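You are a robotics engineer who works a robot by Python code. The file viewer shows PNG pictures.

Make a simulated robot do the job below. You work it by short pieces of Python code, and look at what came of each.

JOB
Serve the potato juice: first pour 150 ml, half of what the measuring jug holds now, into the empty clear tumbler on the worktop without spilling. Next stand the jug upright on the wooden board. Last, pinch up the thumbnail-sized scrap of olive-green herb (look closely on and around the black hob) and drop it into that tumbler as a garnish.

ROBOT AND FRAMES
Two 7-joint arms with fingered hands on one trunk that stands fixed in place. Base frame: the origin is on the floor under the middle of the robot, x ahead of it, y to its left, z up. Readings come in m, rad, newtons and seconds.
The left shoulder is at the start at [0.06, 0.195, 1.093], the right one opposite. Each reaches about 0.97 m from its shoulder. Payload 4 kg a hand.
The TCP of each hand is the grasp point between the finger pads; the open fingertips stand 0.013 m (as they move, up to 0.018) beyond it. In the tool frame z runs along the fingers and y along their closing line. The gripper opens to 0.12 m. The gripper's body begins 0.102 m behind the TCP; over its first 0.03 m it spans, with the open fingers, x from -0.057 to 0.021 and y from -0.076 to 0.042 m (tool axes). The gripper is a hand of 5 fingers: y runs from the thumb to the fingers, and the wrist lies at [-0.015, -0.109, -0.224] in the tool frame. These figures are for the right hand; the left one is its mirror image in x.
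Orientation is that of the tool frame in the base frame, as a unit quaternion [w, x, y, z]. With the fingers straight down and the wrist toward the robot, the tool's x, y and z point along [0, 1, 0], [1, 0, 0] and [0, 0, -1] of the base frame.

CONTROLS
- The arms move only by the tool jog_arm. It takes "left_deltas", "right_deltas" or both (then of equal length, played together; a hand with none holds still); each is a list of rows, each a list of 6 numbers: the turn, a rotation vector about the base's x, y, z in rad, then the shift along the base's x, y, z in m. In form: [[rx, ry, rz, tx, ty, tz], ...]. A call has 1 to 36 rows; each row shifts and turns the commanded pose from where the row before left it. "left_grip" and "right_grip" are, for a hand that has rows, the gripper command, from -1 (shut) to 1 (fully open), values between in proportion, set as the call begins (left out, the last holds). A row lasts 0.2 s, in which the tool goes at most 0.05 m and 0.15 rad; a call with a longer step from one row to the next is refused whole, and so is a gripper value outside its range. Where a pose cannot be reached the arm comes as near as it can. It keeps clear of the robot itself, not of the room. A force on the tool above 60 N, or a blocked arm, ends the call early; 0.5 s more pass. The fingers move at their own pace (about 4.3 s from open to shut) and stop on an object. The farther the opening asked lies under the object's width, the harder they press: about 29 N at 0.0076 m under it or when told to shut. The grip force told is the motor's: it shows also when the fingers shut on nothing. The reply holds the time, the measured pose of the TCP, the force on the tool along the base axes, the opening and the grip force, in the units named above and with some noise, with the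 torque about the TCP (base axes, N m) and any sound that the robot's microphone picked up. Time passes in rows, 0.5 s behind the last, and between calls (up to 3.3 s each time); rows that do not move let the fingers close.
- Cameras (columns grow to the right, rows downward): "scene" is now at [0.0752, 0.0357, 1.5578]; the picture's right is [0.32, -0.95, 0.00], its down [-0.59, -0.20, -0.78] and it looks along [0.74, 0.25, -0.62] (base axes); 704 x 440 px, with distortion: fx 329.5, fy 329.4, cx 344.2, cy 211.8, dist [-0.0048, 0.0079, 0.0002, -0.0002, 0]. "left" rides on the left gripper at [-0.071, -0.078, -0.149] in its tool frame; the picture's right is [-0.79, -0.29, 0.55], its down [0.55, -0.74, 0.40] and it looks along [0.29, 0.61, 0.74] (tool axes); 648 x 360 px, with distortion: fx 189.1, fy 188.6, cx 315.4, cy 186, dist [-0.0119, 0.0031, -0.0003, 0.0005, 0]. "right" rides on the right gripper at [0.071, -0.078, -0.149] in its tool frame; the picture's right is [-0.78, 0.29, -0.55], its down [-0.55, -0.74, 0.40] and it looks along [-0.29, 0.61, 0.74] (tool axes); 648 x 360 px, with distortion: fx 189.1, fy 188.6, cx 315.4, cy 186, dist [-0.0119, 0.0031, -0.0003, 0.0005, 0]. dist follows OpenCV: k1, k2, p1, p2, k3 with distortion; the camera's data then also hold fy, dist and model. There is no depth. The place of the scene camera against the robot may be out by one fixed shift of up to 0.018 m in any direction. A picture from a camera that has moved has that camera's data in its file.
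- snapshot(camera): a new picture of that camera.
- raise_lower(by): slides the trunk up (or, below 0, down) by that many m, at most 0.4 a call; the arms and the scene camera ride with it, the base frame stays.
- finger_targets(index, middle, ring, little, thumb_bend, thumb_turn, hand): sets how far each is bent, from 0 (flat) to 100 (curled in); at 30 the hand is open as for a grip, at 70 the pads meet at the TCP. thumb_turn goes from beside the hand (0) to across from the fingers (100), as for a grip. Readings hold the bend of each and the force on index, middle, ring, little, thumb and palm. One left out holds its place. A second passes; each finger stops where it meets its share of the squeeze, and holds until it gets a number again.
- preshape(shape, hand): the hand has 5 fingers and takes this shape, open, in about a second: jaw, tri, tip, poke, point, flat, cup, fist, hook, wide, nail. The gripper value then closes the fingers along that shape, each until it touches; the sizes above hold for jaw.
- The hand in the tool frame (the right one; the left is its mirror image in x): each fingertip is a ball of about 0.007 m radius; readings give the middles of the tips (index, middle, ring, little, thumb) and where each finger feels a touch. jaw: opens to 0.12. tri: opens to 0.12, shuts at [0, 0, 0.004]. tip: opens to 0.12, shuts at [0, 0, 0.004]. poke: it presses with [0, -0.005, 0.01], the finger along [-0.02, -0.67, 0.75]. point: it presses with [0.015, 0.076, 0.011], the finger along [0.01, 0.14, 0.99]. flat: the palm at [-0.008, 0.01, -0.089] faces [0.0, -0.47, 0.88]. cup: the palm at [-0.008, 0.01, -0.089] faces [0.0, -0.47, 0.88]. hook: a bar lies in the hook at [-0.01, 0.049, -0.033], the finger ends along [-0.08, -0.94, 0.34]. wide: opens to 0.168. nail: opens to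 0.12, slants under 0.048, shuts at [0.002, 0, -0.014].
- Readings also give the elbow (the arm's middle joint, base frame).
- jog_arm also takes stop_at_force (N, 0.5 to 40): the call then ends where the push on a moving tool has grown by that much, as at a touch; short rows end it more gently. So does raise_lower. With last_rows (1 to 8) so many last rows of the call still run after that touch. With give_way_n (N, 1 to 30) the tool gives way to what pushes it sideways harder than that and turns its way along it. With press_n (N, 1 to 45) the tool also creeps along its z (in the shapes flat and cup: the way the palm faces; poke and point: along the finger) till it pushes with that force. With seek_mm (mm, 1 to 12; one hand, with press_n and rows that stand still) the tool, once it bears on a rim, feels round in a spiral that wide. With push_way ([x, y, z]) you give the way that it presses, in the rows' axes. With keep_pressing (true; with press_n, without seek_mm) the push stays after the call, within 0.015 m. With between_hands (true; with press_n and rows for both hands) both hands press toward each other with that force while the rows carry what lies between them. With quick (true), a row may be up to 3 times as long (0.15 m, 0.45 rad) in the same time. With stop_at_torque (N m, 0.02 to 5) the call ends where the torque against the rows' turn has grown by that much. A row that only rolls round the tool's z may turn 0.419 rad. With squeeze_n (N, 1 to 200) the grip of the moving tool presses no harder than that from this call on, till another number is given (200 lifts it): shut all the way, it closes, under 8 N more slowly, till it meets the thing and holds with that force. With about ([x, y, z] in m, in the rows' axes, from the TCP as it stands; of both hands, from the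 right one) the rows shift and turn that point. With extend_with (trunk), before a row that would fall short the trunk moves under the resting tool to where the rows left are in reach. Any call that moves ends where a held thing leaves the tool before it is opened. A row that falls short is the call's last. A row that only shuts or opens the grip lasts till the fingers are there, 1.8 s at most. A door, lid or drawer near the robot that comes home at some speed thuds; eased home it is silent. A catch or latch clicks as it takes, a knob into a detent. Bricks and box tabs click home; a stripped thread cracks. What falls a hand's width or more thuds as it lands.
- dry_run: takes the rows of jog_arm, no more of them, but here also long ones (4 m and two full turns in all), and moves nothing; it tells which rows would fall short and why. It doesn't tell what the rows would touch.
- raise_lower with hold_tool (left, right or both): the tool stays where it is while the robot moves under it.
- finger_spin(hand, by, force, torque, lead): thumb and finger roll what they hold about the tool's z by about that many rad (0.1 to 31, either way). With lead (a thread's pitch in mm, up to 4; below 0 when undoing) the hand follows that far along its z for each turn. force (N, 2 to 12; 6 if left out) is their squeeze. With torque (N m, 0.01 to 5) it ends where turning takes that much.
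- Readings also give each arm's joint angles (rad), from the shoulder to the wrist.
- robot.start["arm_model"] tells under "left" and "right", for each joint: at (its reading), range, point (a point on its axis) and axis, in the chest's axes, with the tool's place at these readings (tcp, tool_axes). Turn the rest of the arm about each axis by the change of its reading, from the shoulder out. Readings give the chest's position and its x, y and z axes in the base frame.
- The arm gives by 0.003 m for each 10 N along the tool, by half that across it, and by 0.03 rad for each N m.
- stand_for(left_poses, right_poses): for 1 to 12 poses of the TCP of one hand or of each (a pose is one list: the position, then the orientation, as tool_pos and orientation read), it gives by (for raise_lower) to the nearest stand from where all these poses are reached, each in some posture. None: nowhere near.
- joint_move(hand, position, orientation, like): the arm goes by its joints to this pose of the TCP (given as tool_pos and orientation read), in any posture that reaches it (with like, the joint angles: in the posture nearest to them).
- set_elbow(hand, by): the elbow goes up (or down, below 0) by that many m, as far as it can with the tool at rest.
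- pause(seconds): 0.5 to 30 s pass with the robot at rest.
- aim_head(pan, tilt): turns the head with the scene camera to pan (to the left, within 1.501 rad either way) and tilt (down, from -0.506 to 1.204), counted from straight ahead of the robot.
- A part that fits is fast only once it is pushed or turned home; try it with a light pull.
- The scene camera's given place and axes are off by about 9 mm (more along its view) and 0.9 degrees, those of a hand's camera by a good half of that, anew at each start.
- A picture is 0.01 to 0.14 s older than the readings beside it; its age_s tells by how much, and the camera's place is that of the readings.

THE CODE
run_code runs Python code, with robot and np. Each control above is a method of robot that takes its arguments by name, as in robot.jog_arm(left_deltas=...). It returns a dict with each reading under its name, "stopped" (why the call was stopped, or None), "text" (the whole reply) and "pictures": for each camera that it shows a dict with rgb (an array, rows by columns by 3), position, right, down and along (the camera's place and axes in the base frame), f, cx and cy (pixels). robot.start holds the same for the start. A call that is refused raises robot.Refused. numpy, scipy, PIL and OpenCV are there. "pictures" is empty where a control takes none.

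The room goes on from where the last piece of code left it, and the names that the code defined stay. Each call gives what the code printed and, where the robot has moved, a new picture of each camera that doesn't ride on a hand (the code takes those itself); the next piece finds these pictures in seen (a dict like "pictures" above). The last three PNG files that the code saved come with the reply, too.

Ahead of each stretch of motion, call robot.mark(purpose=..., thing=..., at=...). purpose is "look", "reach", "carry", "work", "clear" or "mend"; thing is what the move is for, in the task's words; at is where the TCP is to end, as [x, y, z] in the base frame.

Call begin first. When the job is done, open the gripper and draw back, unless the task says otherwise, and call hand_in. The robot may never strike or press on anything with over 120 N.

Request:
begin()

```text
The code runs in /workdir/runs/start0.
time_s: 0.0
left_tool_pos: [0.3392, 0.3519, 1.31]
left_orientation: [0.0, 0.708, 0.707, 0.0]
left_force: [0.1, -0.3, 0.0]
left_wrist_torque: [-0.01, 0.0, 0.0]
left_width: 0.1199
left_grip_force: 0.1
left_shape: jaw
left_bend: [30.0, 30.0, 30.0, 30.0, 30.0, 97.0]
left_finger forces: [0.1, 0.1, 0.0, 0.0, 0.0, 0.1]
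left_fingertips: [[-0.0063, 0.0673, 0.0052], [0.0113, 0.0668, 0.0055], [0.0281, 0.0685, 0.0], [0.043, 0.0688, -0.0185], [-0.0003, -0.0668, 0.002]]
left_joint angles: [0.328, -0.571, 0.279, 1.817, -0.112, 1.201, -0.154]
left_elbow: [-0.0865, 0.2467, 1.4098]
right_tool_pos: [0.4881, -0.019, 1.2503]
right_orientation: [0.0, 0.707, 0.707, -0.001]
right_force: [-0.4, -0.6, -0.5]
right_wrist_torque: [-0.02, -0.01, 0.02]
right_width: 0.1196
right_grip_force: 0.0
right_shape: jaw
right_bend: [30.0, 30.0, 30.0, 30.0, 30.0, 97.0]
right_finger forces: [0.1, 0.0, 0.1, 0.0, 0.1, 0.1]
right_fingertips: [[0.0057, 0.0673, 0.0053], [-0.0109, 0.0669, 0.0049], [-0.0286, 0.0675, -0.0005], [-0.0439, 0.0697, -0.0178], [0.0001, -0.0671, 0.0023]]
right_joint angles: [-0.773, 0.07, 0.059, 1.857, -0.787, 1.103, 1.045]
right_elbow: [0.1012, -0.2702, 1.4377]
trunk travel left (down, up): [-0.515, 0.075]
chest position: [0.0004, 0.0012, 1.0936]
chest axes: [[1.0, 0.0, -0.0005], [0.0, 1.0, -0.0005], [0.0005, 0.0005, 1.0]]
head pan, tilt: [0.323, 0.672]
at 0 s; pictures: scene
```

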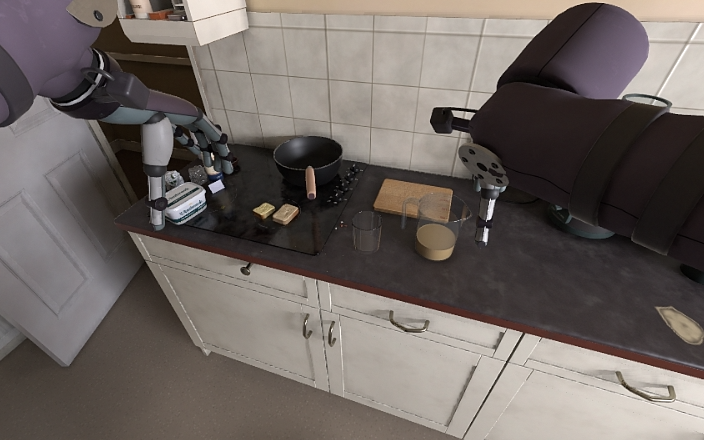

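```python
import numpy as np, cv2, json
from PIL import Image
print(robot.start.keys())
print(robot.start['arm_model'])
P={}
for c in ['scene','left','right']:
    r=robot.snapshot(camera=c)
    p=r['pictures'][c]
    P[c]=p
    print({k:v for k,v in p.items() if k!='rgb'})
def save(p,name,box=None,s=2):
    im=Image.fromarray(np.asarray(p['rgb']).astype(np.uint8))
    if box: im=im.crop(box)
    im=im.resize((int(im.width*s),int(im.height*s)),Image.BICUBIC)
    im.save(name)
save(P['scene'],'s.png',(100,110,520,300),3.5)
save(P['left'],'l.png')
save(P['right'],'r.png')
```

```text
dict_keys(['stopped', 'text', 'time_s', 'left_tool_pos', 'left_orientation', 'left_force', 'left_wrist_torque', 'left_width', 'left_grip_force', 'left_shape', 'left_bend', 'left_finger forces', 'left_fingertips', 'left_joint angles', 'left_elbow', 'right_tool_pos', 'right_orientation', 'right_force', 'right_wrist_torque', 'right_width', 'right_grip_force', 'right_shape', 'right_bend', 'right_finger forces', 'right_fingertips', 'right_joint angles', 'right_elbow', 'trunk travel left (down, up)', 'chest position', 'chest axes', 'head pan, tilt', 'pictures', 'arm_model'])
{'left': {'at': [0.32882, -0.57055, 0.27873, 1.81759, -0.11083, 1.20026, -0.15394], 'range': [[-2.25147, 2.25147], [-1.46608, 2.05949], [-2.56563, 2.56563], [0.03491, 2.56563], [-2.86234, 2.86234], [-2.00713, 2.00713], [-3.00197, 3.00197]], 'point': [[0.0595, 0.1372, -0.1557], [0.0595, 0.1941, 0.0004], [0.0054, 0.2073, 0.0903], [-0.0886, 0.2447, 0.3183], [0.0085, 0.267, 0.3839], [0.2299, 0.3654, 0.4418], [0.2721, 0.3655, 0.3859]], 'axis': [[-0.0005, 0.3425, 0.9395], [-0.3227, 0.8892, -0.3243], [0.5116, -0.1244, -0.8502], [-0.0911, 0.976, -0.1976], [-0.9535, -0.1427, -0.2655], [-0.1223, 0.9882, -0.0919], [-0.6021, -0.0002, 0.7985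]], 'slides': [False, False, False, False, False, False, False], 'tcp': [0.3386, 0.3505, 0.2181], 'tool_axes': [[0.0001, 1.0, 0.0004], [1.0, -0.0001, 0.0003], [0.0003, 0.0004, -1.0]]}, 'right': {'at': [-0.77388, 0.07016, 0.05934, 1.85738, -0.78749, 1.1034, 1.04458], 'range': [[-2.25147, 2.25147], [-1.46608, 2.05949], [-2.56563, 2.56563], [0.03491, 2.56563], [-2.86234, 2.86234], [-2.00713, 2.00713], [-3.00197, 3.00197]], 'point': [[0.0595, -0.1381, -0.1559], [0.0595, -0.1952, 0.0002], [0.0647, -0.2265, 0.101], [0.1022, -0.2726, 0.3433], [0.1824, -0.1883, 0.3697], [0.3786, -0.0352, 0.382], [0.4207, -0.0351, 0.3261]], 'axis': [[0.0005, 0.3433, -0.9392], [-0.699, 0.6717, 0.2452], [0.0497, -0.2965, 0.9538], [-0.7401, 0.6303, 0.2345], [0.6293, 0.772, -0.0893], [-0.6904, 0.5025, -0.5205], [0.6022, 0.0004, -0.7984]], 'slides': [False, False, False, False, False, False, False], 'tcp': [0.4873, -0.0201, 0.1584], 'tool_axes': [[0.0, 1.0, 0.0006], [1.0, 0.0, 0.0005], [0.0005, 0.0006, -1.0]]}}
{'position': array([0.0752, 0.0357, 1.5578]), 'right': array([ 3.179e-01, -9.481e-01,  3.000e-04]), 'down': array([-0.59  , -0.1981, -0.7827]), 'along': array([ 0.7422,  0.2486, -0.6224]), 'f': 329.5, 'cx': 344.2, 'cy': 211.8, 'fy': 329.4, 'dist': array([-0.0048,  0.0079,  0.0002, -0.0002,  0.    ]), 'model': 'radial', 'age_s': 0.085}
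{'position': array([0.2619, 0.2808, 1.4594]), 'right': array([-0.2906, -0.7849, -0.5472]), 'down': array([-0.7362,  0.5488, -0.3961]), 'along': array([ 0.6112,  0.2877, -0.7373]), 'f': 189.1, 'cx': 315.4, 'cy': 186.0, 'fy': 188.6, 'dist': array([-0.0119,  0.0031, -0.0003,  0.0005,  0.    ]), 'model': 'radial', 'age_s': 0.069}
{'position': array([0.4095, 0.0511, 1.4005]), 'right': array([ 0.2904, -0.7854,  0.5465]), 'down': array([-0.7354, -0.5486, -0.3978]), 'along': array([ 0.6123, -0.2864, -0.7369]), 'f': 189.1, 'cx': 315.4, 'cy': 186.0, 'fy': 188.6, 'dist': array([-0.0119,  0.0031, -0.0003,  0.0005,  0.    ]), 'model': 'radial', 'age_s': 0.075}
at 0 s; pictures: s.png, l.png, r.png
```

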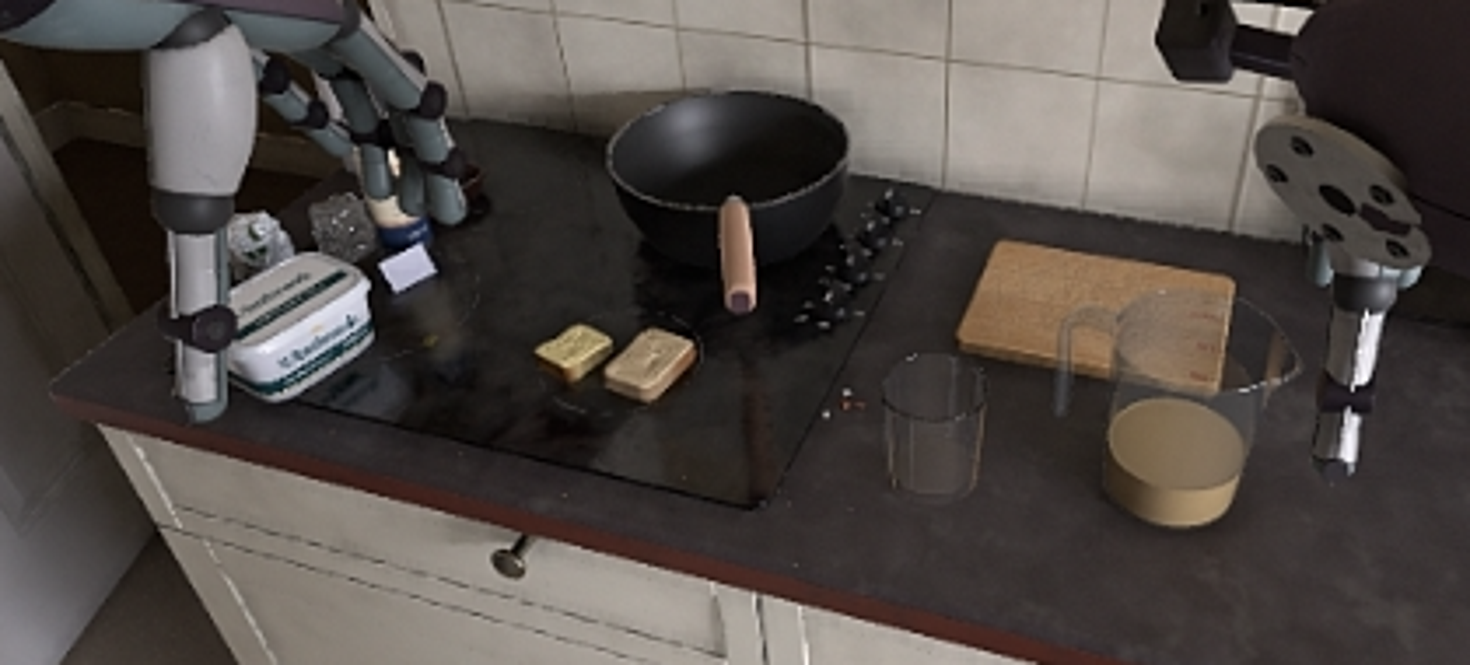

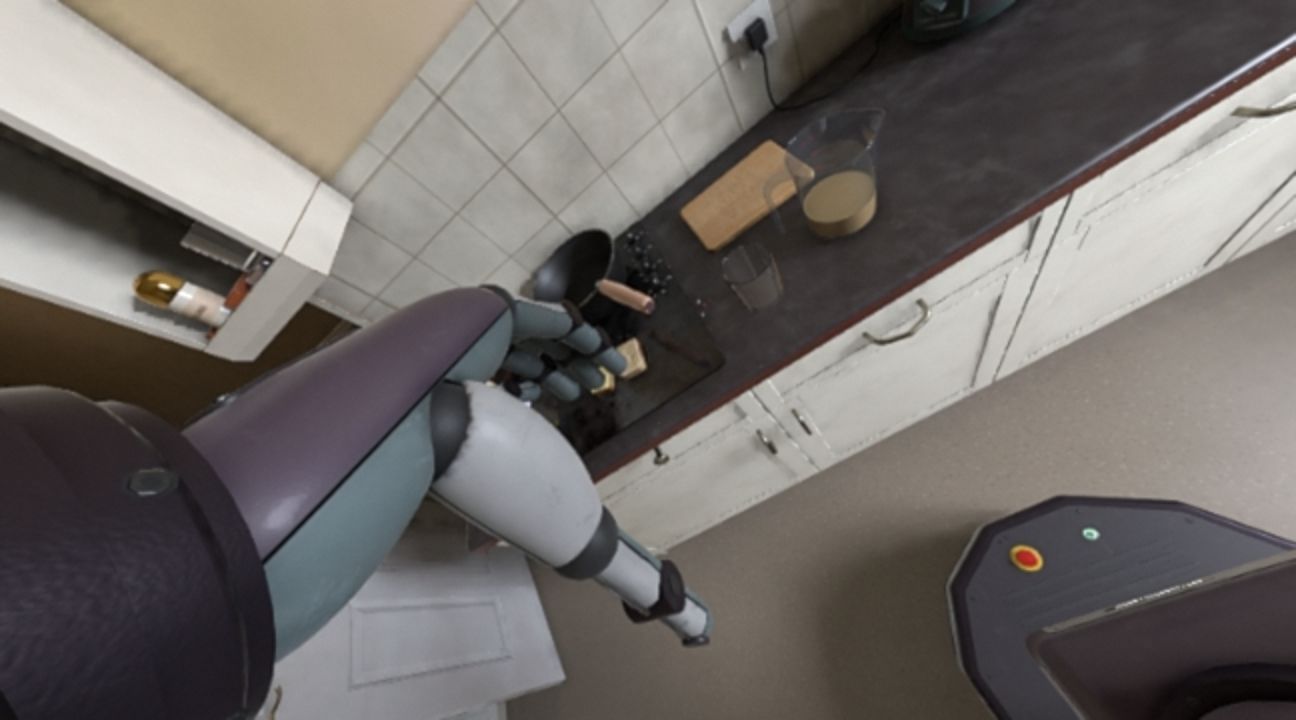

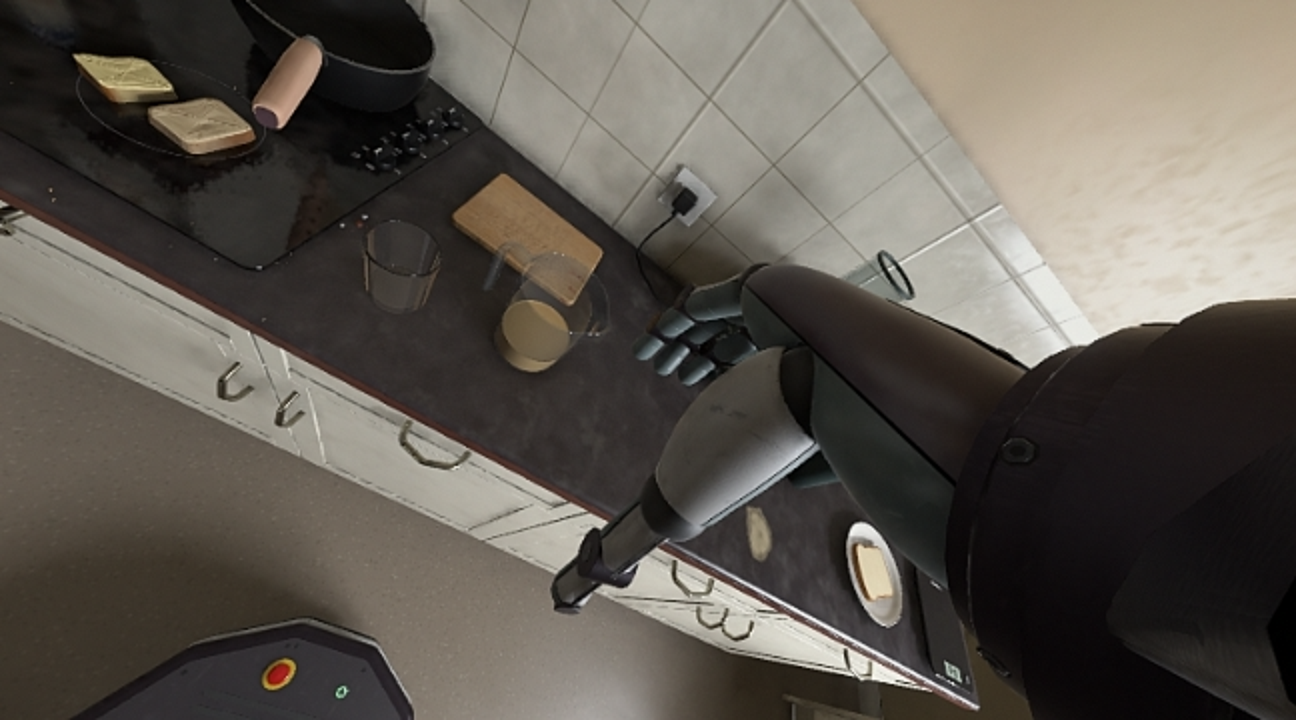

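```python
def snap(c,n=4):
    ims=[]
    for i in range(n):
        p=robot.snapshot(camera=c)['pictures'][c]
        ims.append(np.asarray(p['rgb']).astype(float))
    p=dict(p); p['rgb']=np.mean(ims,0)
    return p
for c in P: P[c]=snap(c,6)
def zoom(p,name,box,s=8,gain=1.0,gam=1.0,grid=10,pts=None):
    a=np.asarray(p['rgb']).astype(float)/255
    a=np.clip(a*gain,0,1)**gam
    x0,y0,x1,y1=box
    a=(a[y0:y1,x0:x1]*255).astype(np.uint8)
    a=cv2.resize(a,None,fx=s,fy=s,interpolation=cv2.INTER_CUBIC)
    a=np.ascontiguousarray(a)
    if grid:
        for x in range((x0//grid+1)*grid,x1,grid):
            X=int((x-x0+.5)*s); cv2.line(a,(X,0),(X,8),(255,255,0),1); cv2.putText(a,str(x),(X-12,20),0,.4,(255,255,0),1)
        for y in range((y0//grid+1)*grid,y1,grid):
            Y=int((y-y0+.5)*s); cv2.line(a,(0,Y),(8,Y),(255,255,0),1); cv2.putText(a,str(y),(10,Y+4),0,.4,(255,255,0),1)
    if pts is not None:
        for q in pts:
            cv2.circle(a,(int(round((q[0]-x0+.5)*s)),int(round((q[1]-y0+.5)*s))),1,(0,255,0),-1)
    Image.fromarray(a).save(name)
def K(p): return np.array([[p['f'],0,p['cx']],[0,p['fy'],p['cy']],[0,0,1.]])
def Rm(p): return np.array([p['right'],p['down'],p['along']])
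def ray(p,uv):
    n=cv2.undistortPoints(np.array([[uv]],float),K(p),np.array(p['dist']))[0,0]
    d=Rm(p).T@np.array([n[0],n[1],1]); return np.array(p['position']),d/np.linalg.norm(d)
def onz(p,uv,z):
    o,d=ray(p,uv); return o+d*(z-o[2])/d[2]
def proj(p,X):
    X=np.atleast_2d(X).astype(float); Xc=(X-p['position'])@Rm(p).T
    return cv2.projectPoints(Xc,np.zeros(3),np.zeros(3),K(p),np.array(p['dist']))[0][:,0]
def tri(obs):
    A=np.zeros((3,3));b=np.zeros(3)
    for p,uv in obs:
        o,d=ray(p,uv);M=np.eye(3)-np.outer(d,d);A+=M;b+=M@o
    X=np.linalg.solve(A,b)
    return X,[np.round(proj(p,X)[0]-uv,1) for p,uv in obs]
np.set_printoptions(precision=4,suppress=True)
zoom(P['scene'],'s.png',(325,170,485,275),9,1.5,.8)
zoom(P['left'],'l.png',(330,45,460,190),8,1.5,.8)
zoom(P['right'],'r.png',(160,75,320,195),9,1.5,.8)
```

```text
at 0 s; pictures: s.png, l.png, r.png
```

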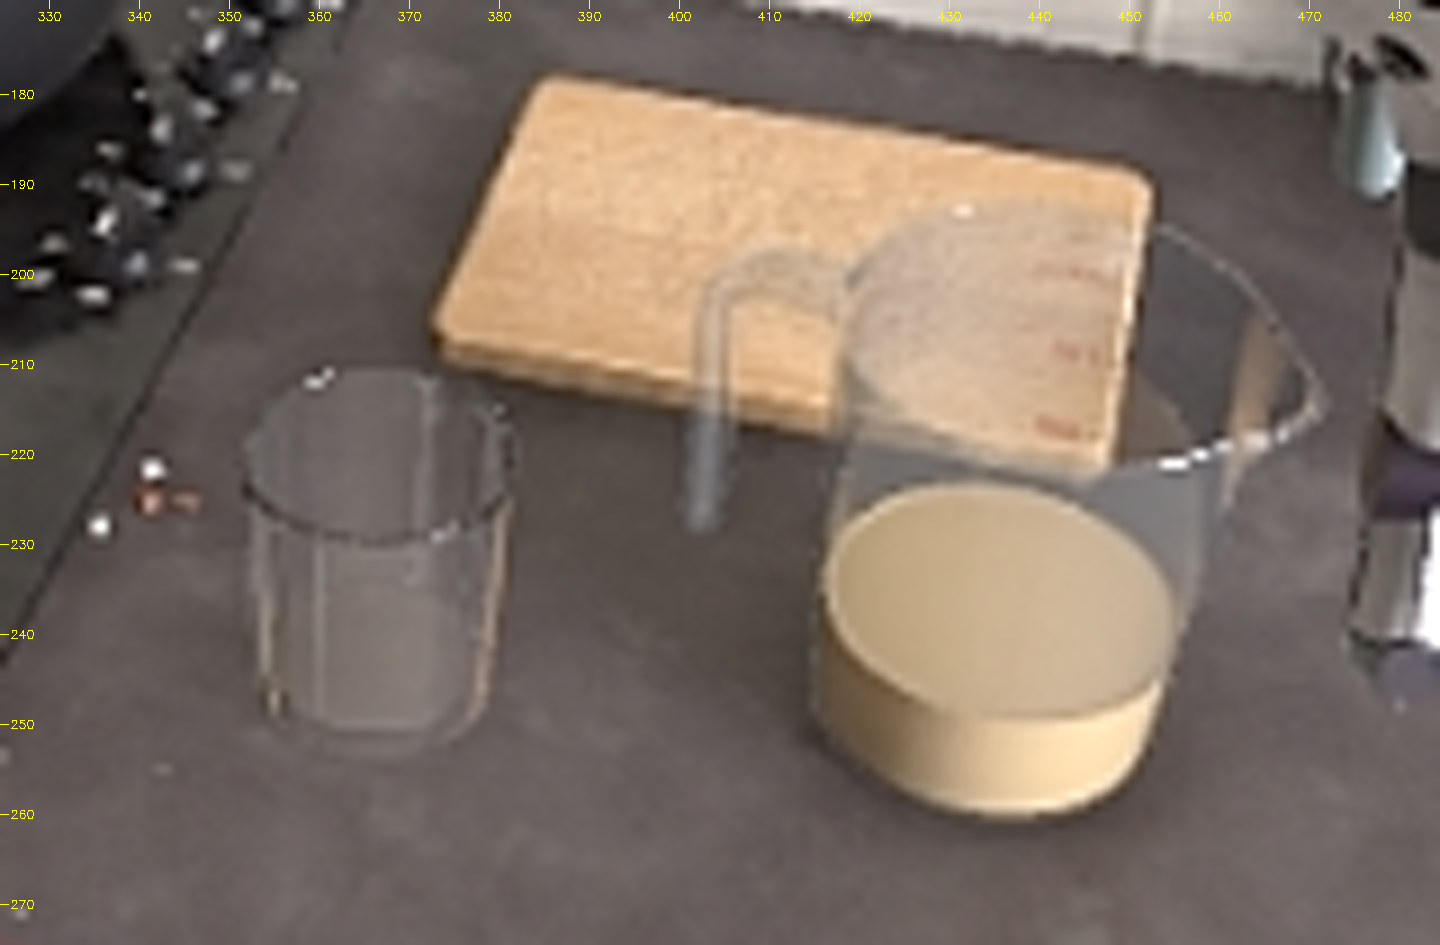

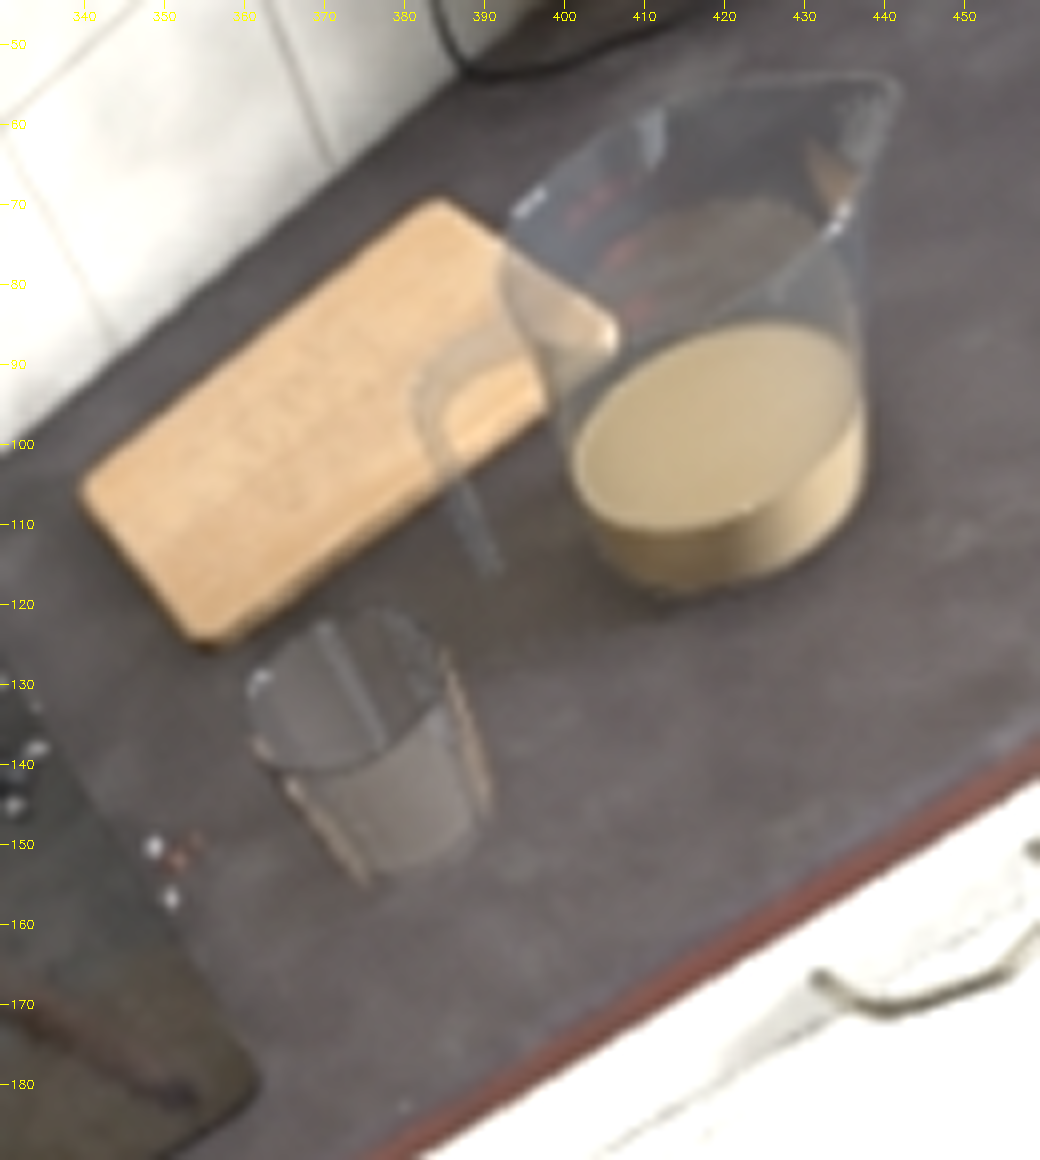

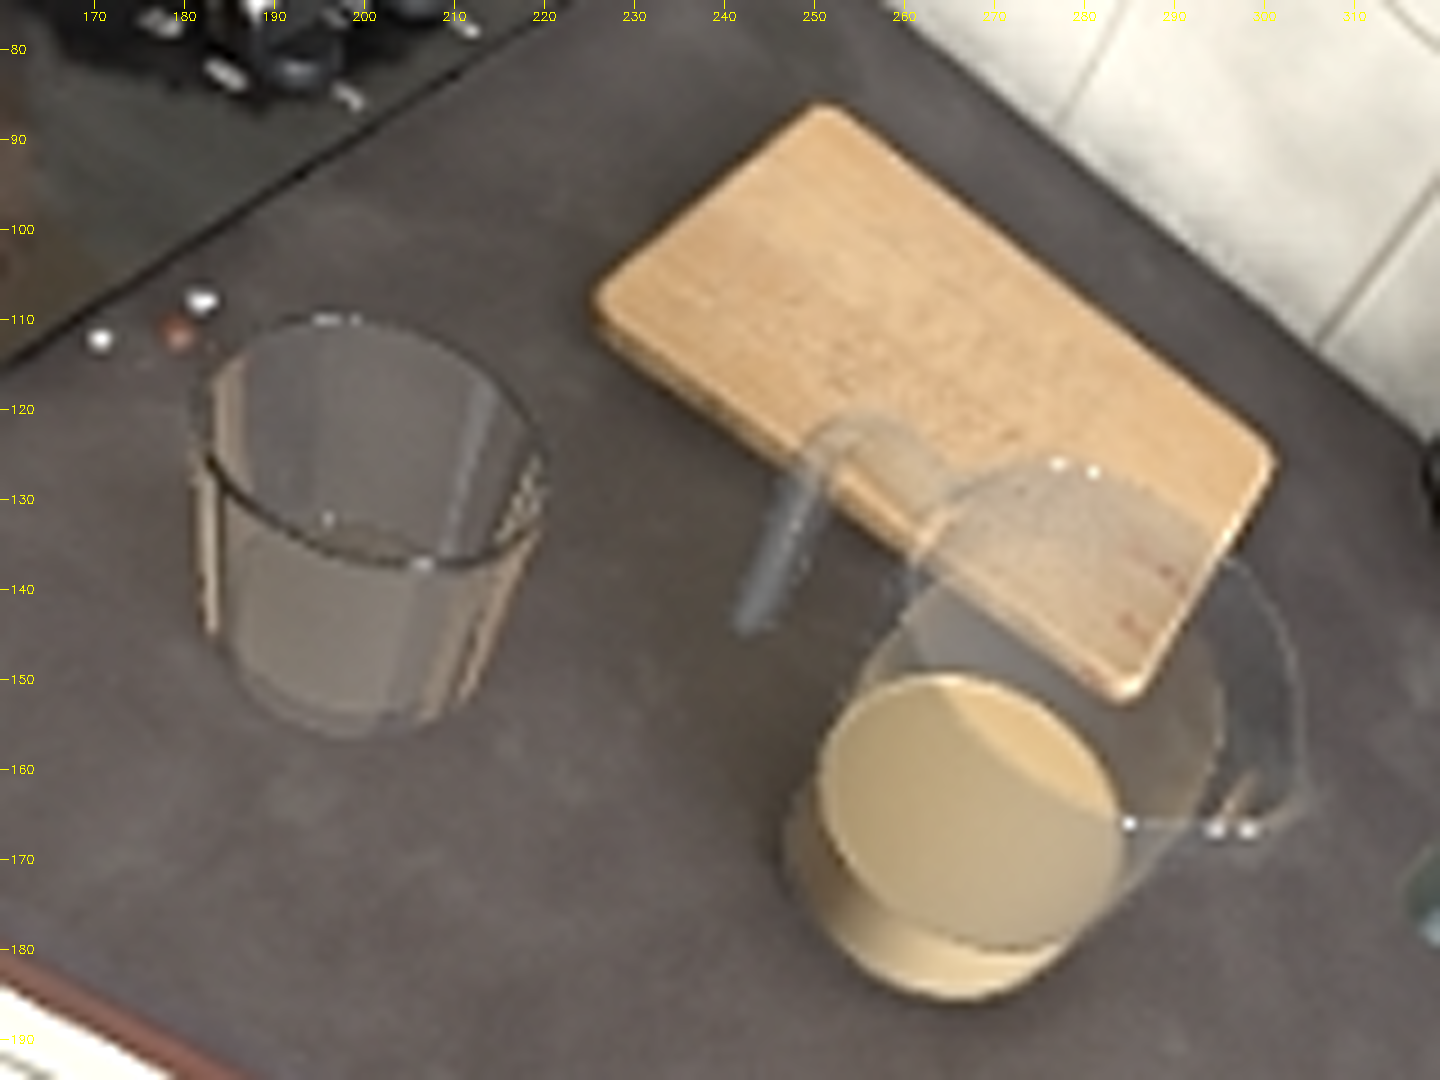

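```python
S,L,R=P['scene'],P['left'],P['right']
F={'w1':[(341.4,221.6),(348.7,150.2),(181.9,107.8)],
'w2':[(335.5,227.9),(350.8,156.8),(170.6,112.1)],
'red':[(341.3,225.2),(351.5,152),(179.2,111.5)],
'b_fl':[(384.6,177.5),(339,105.5),(250.8,85.2)],
'b_fr':[(453.2,188.7),(384.3,68.5),(302,125.2)],
'b_nl':[(372.3,206.7),(354.3,125.2),(224.8,107.8)],
'b_nr':[(447.5,220.5),(407.5,85),(284.7,152.8)],
'spout':[(471.5,215),(441.6,54.7),(304.3,164.6)],
'hend':[(402.3,228),(391,116),(242.5,144.3)],
'liq':[(435.5,236.2),(419,97.7),(267.3,164.8)],
'tumtop':[(366.6,220),(373,130.7),(200.8,123.6)],
}
for k,v in F.items():
    print(k,*tri(list(zip([S,L,R],v))), tri([(L,v[1]),(R,v[2])])[0])
zoom(S,'s.png',(150,150,340,270),7,1.8,.7)
zoom(R,'r.png',(0,0,240,170),6,1.8,.7)
```

```text
w1 [0.7787 0.3017 0.9117] [array([-6.8,  2.8]), array([ 1.4, -3.7]), array([3.4, 0.1])] [0.784  0.3147 0.8948]
w2 [0.7452 0.3081 0.9124] [array([-6.8,  2.9]), array([ 1.4, -3.9]), array([3.2, 0.1])] [0.7512 0.3218 0.8935]
red [0.7616 0.2964 0.9133] [array([-7. ,  2.8]), array([ 1.4, -3.8]), array([3.5, 0.3])] [0.7665 0.3096 0.8966]
b_fl [1.0345 0.2315 0.9203] [array([-6.5,  4.2]), array([ 0.5, -3.6]), array([ 3.4, -0. ])] [1.0334 0.2421 0.9096]
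b_fr [ 1.0493 -0.0026  0.9117] [array([-6.9,  5. ]), array([-0.1, -3.6]), array([3.8, 0.3])] [1.0247 0.0108 0.9173]
b_nl [0.8703 0.2309 0.9154] [array([-6.7,  3.5]), array([ 0.9, -3.7]), array([3.4, 0.1])] [0.8728 0.2417 0.9021]
b_nr [0.8664 0.0011 0.9181] [array([-7.5,  5. ]), array([ 1. , -3.8]), array([ 4. , -0.7])] [0.8574 0.0112 0.9138]
spout [ 0.754  -0.0477  1.0393] [array([-6.9,  5.8]), array([-0.7, -5.2]), array([3.7, 0.7])] [ 0.7442 -0.0388  1.0371]
hend [0.7752 0.119  0.935 ] [array([-7.2,  4.4]), array([ 0.8, -4.5]), array([3.5, 0.1])] [0.776  0.1275 0.9214]
liq [0.7544 0.0278 0.9486] [array([-7.9,  4.6]), array([ 0.7, -4.5]), array([4. , 0.3])] [0.7493 0.0368 0.942 ]
tumtop [0.7033 0.2045 1.0024] [array([-7.2,  3.6]), array([ 1.1, -4.5]), array([3.9, 0.4])] [0.7046 0.214  0.9902]
at 0 s; pictures: s.png, r.png
```

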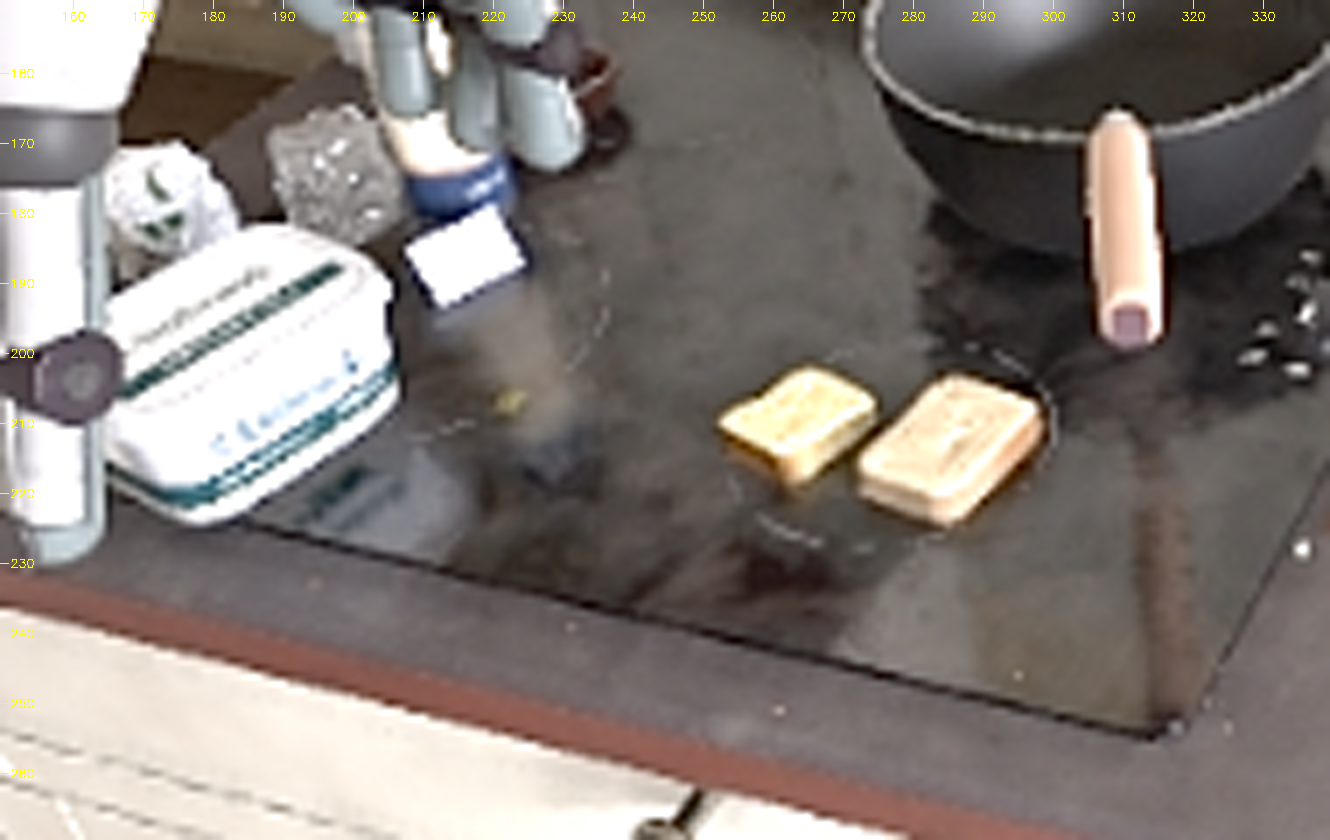

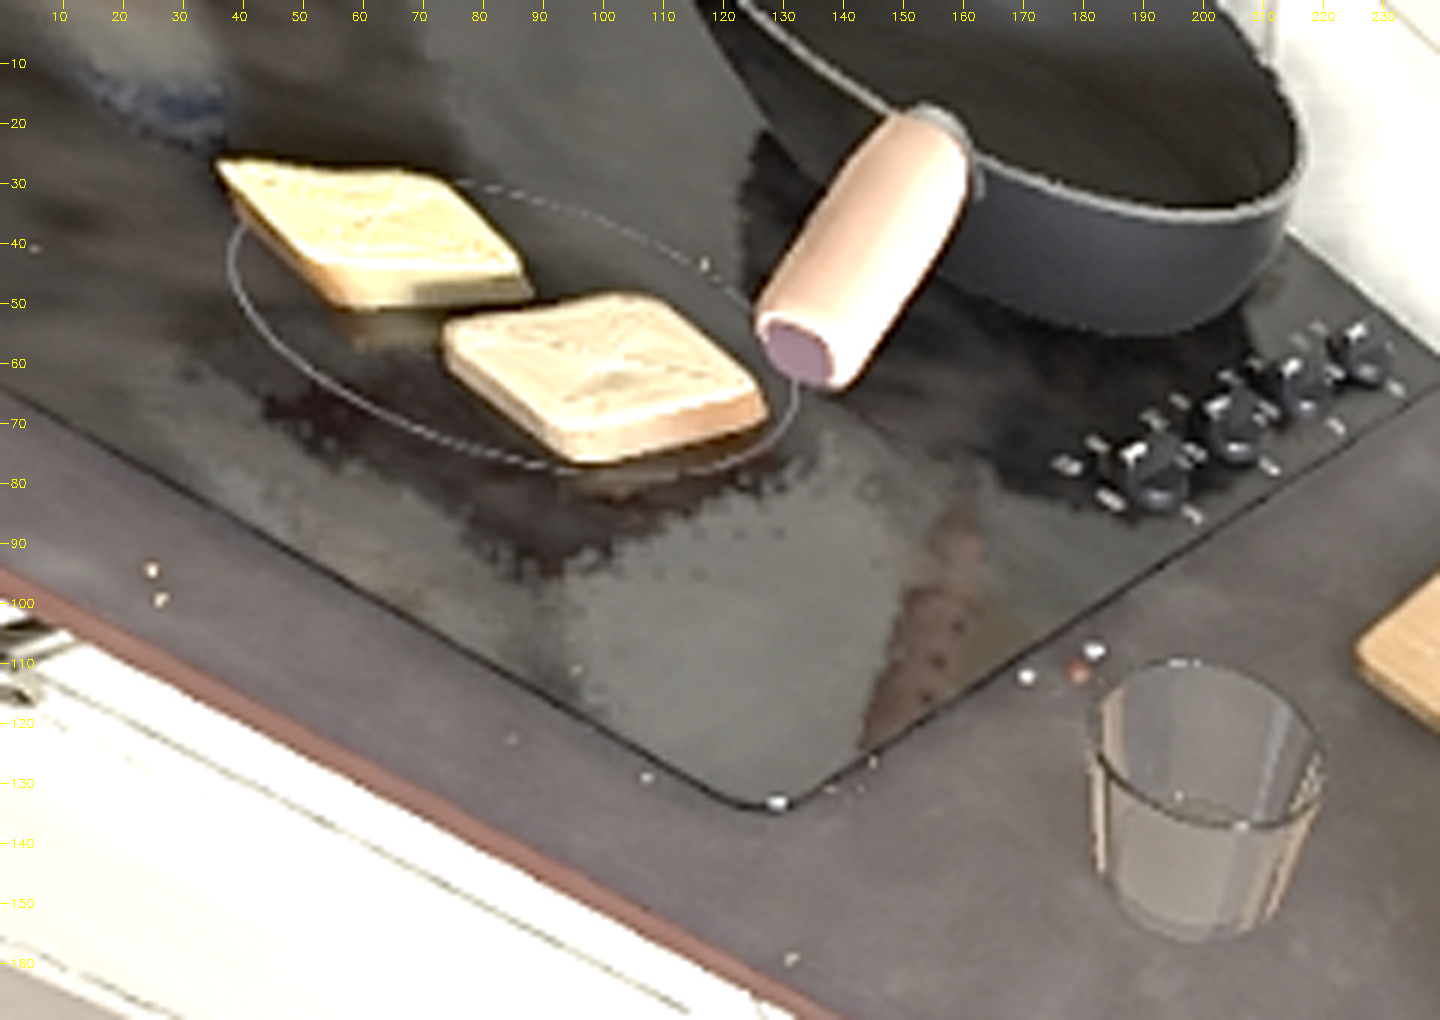

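```python
from scipy.spatial.transform import Rotation as Rot
def q2R(q): return Rot.from_quat([q[1],q[2],q[3],q[0]]).as_matrix()
def R2q(M):
    q=Rot.from_matrix(M).as_quat(); return [q[3],q[0],q[1],q[2]]
st=robot.start
def tips(st,h): return np.array(st[h+'_tool_pos'])+np.array(st[h+'_fingertips'])@q2R(st[h+'_orientation']).T
pts=proj(S,np.vstack([tips(st,'left'),tips(st,'right')]));print(pts)
zoom(S,'a.png',(130,130,260,240),6,1.5,.7,pts=pts)
zoom(S,'b.png',(430,150,560,260),6,1.5,.7,pts=pts)
pts=proj(L,tips(st,'left'));print(pts)
zoom(L,'l.png',(230,130,380,340),5,1.5,.7,pts=pts)
pts=proj(R,tips(st,'right'));print(pts)
zoom(R,'r.png',(260,120,410,330),5,1.5,.7,pts=pts)
def cat(names,out):
    ims=[Image.open(n) for n in names]
    W=sum(i.width for i in ims);H=max(i.height for i in ims)
    o=Image.new('RGB',(W,H));x=0
    for i in ims:o.paste(i,(x,0));x+=i.width
    o.save(out)
cat(['a.png','b.png'],'c1.png');cat(['l.png','r.png'],'c2.png')
zoom(S,'s.png',(180,0,704,440),2.5,1,1,grid=20)
```

```text
[[214.9632 171.5024]
 [204.6456 169.837 ]
 [194.826  164.1642]
 [182.8315 151.3067]
 [138.9835 226.1705]
 [465.7816 194.2832]
 [476.4584 196.0988]
 [488.8856 195.1973]
 [502.2405 187.2023]
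 [466.2875 248.9729]]
[[308.3768 177.7207]
 [297.2282 186.3558]
 [283.5307 191.127 ]
 [263.2947 191.8634]
 [348.2634 309.514 ]]
[[322.1297 177.4732]
 [332.9798 185.3131]
 [346.9895 191.1875]
 [366.8841 191.2238]
 [281.7498 307.8679]]
at 0 s; pictures: c1.png, c2.png, s.png
```

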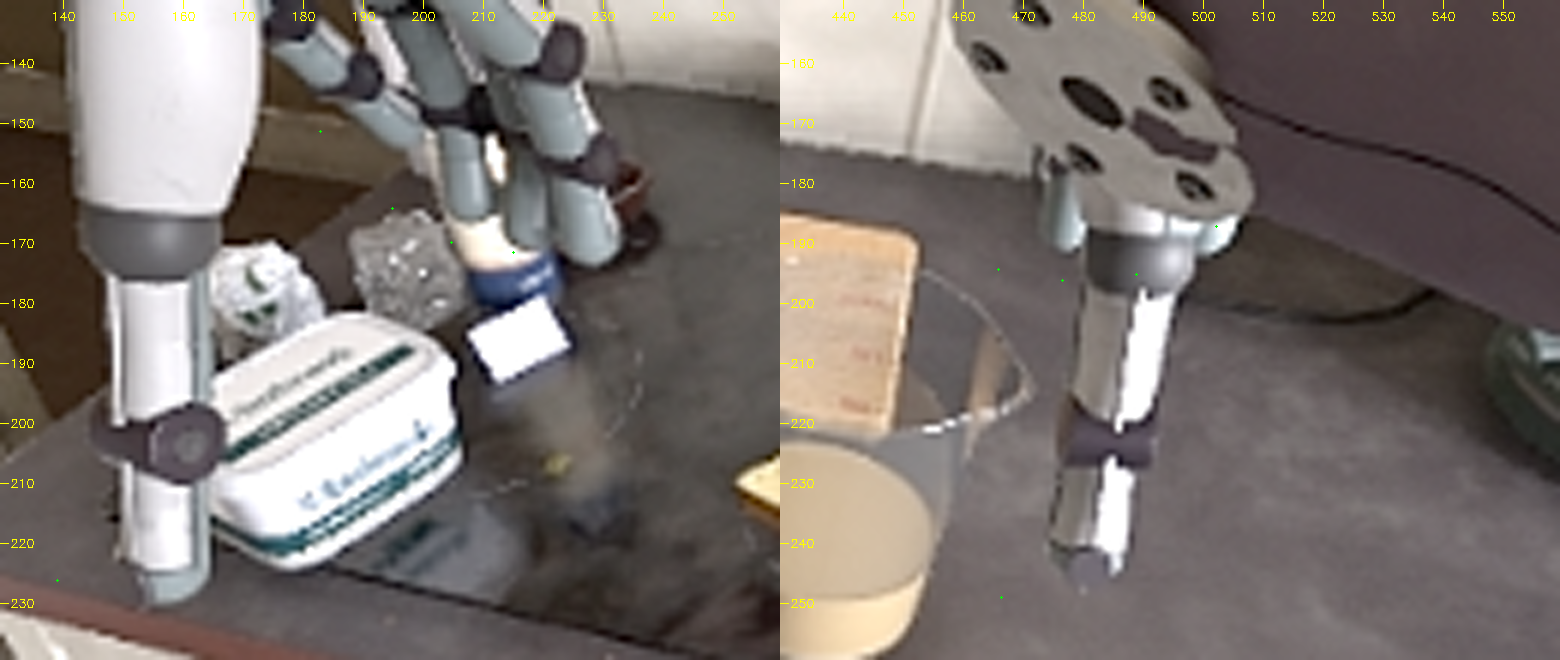

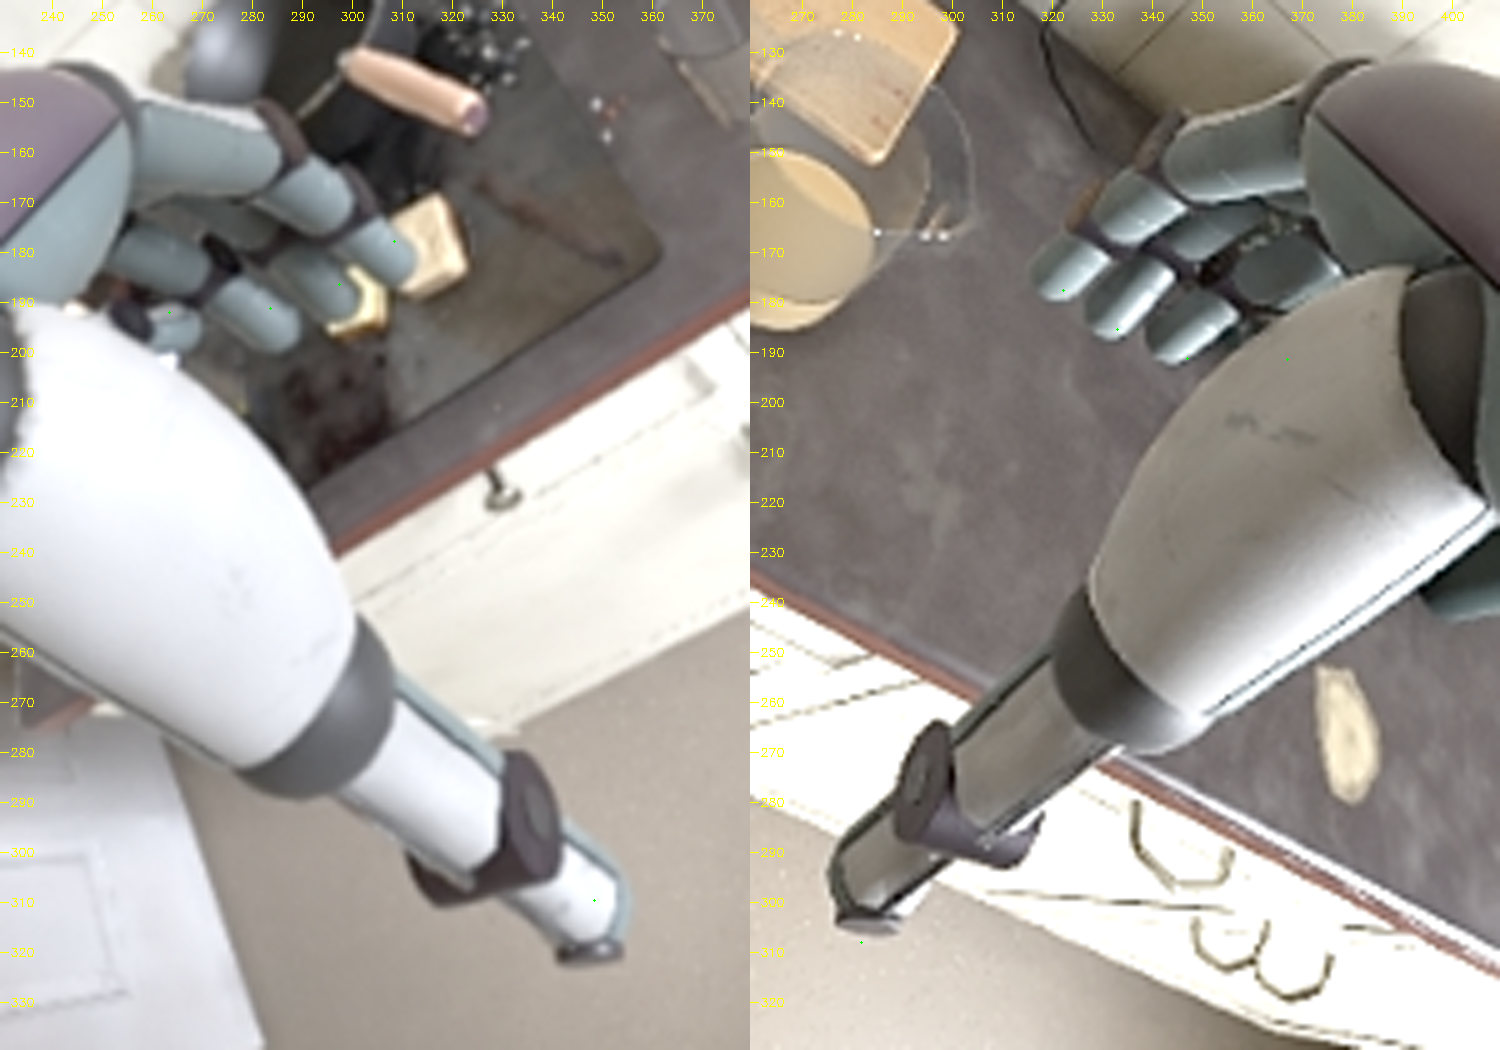

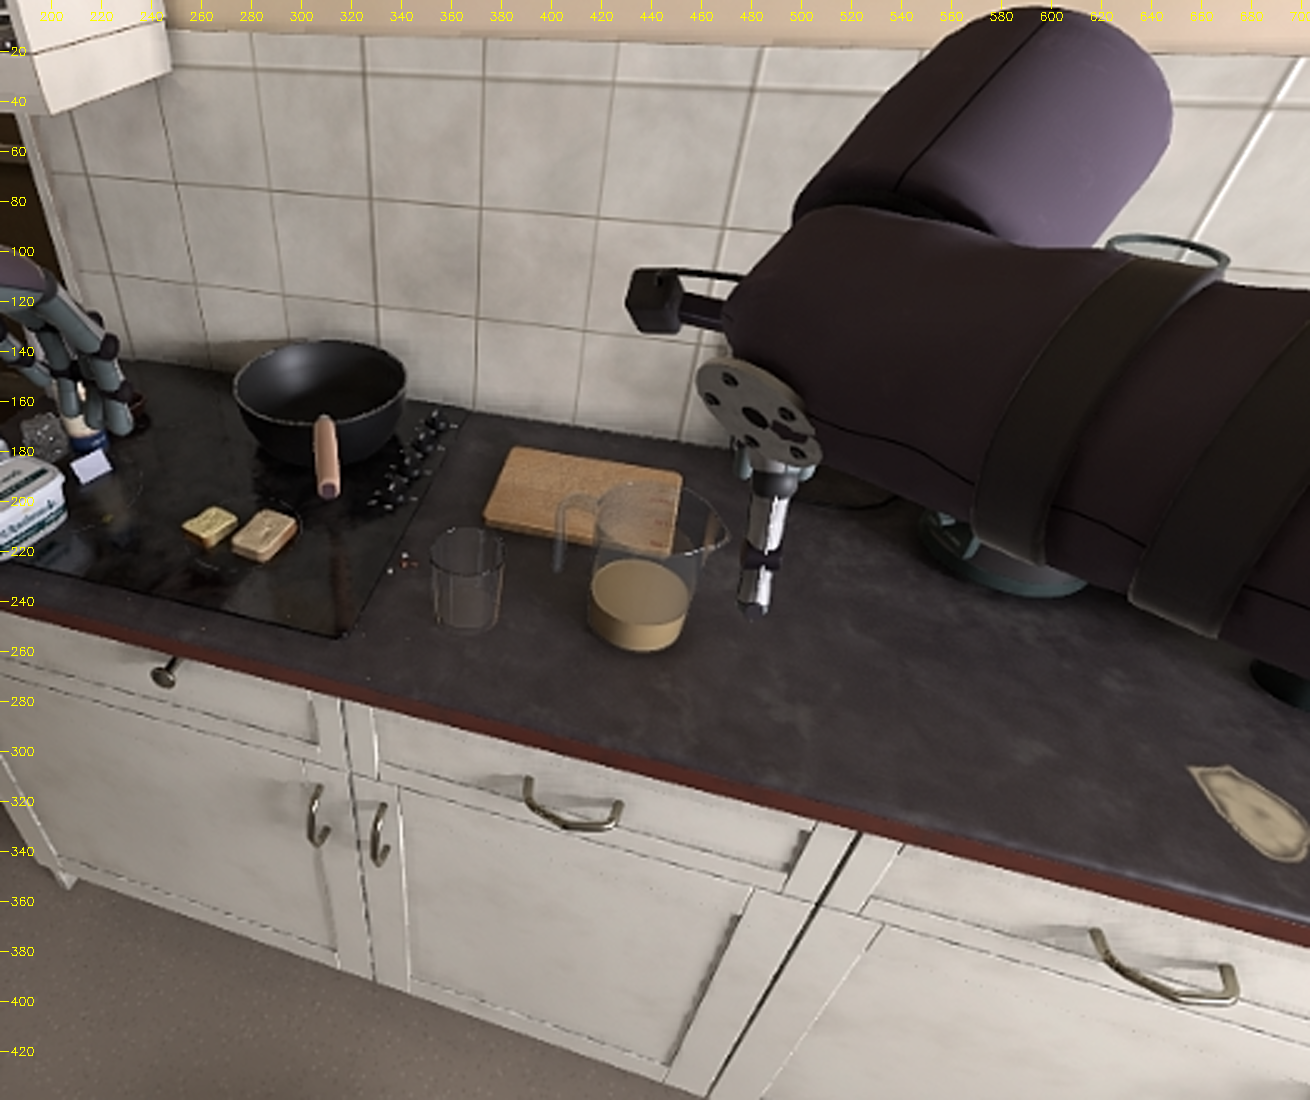

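```python
zoom(S,'s.png',(200,10,500,190),5,1.1,1.3)
zoom(L,'l.png',(150,0,420,180),5,1.1,1.3)
zoom(R,'r.png',(200,0,500,180),5,1.1,1.3)
```

```text
at 0 s; pictures: s.png, l.png, r.png
```

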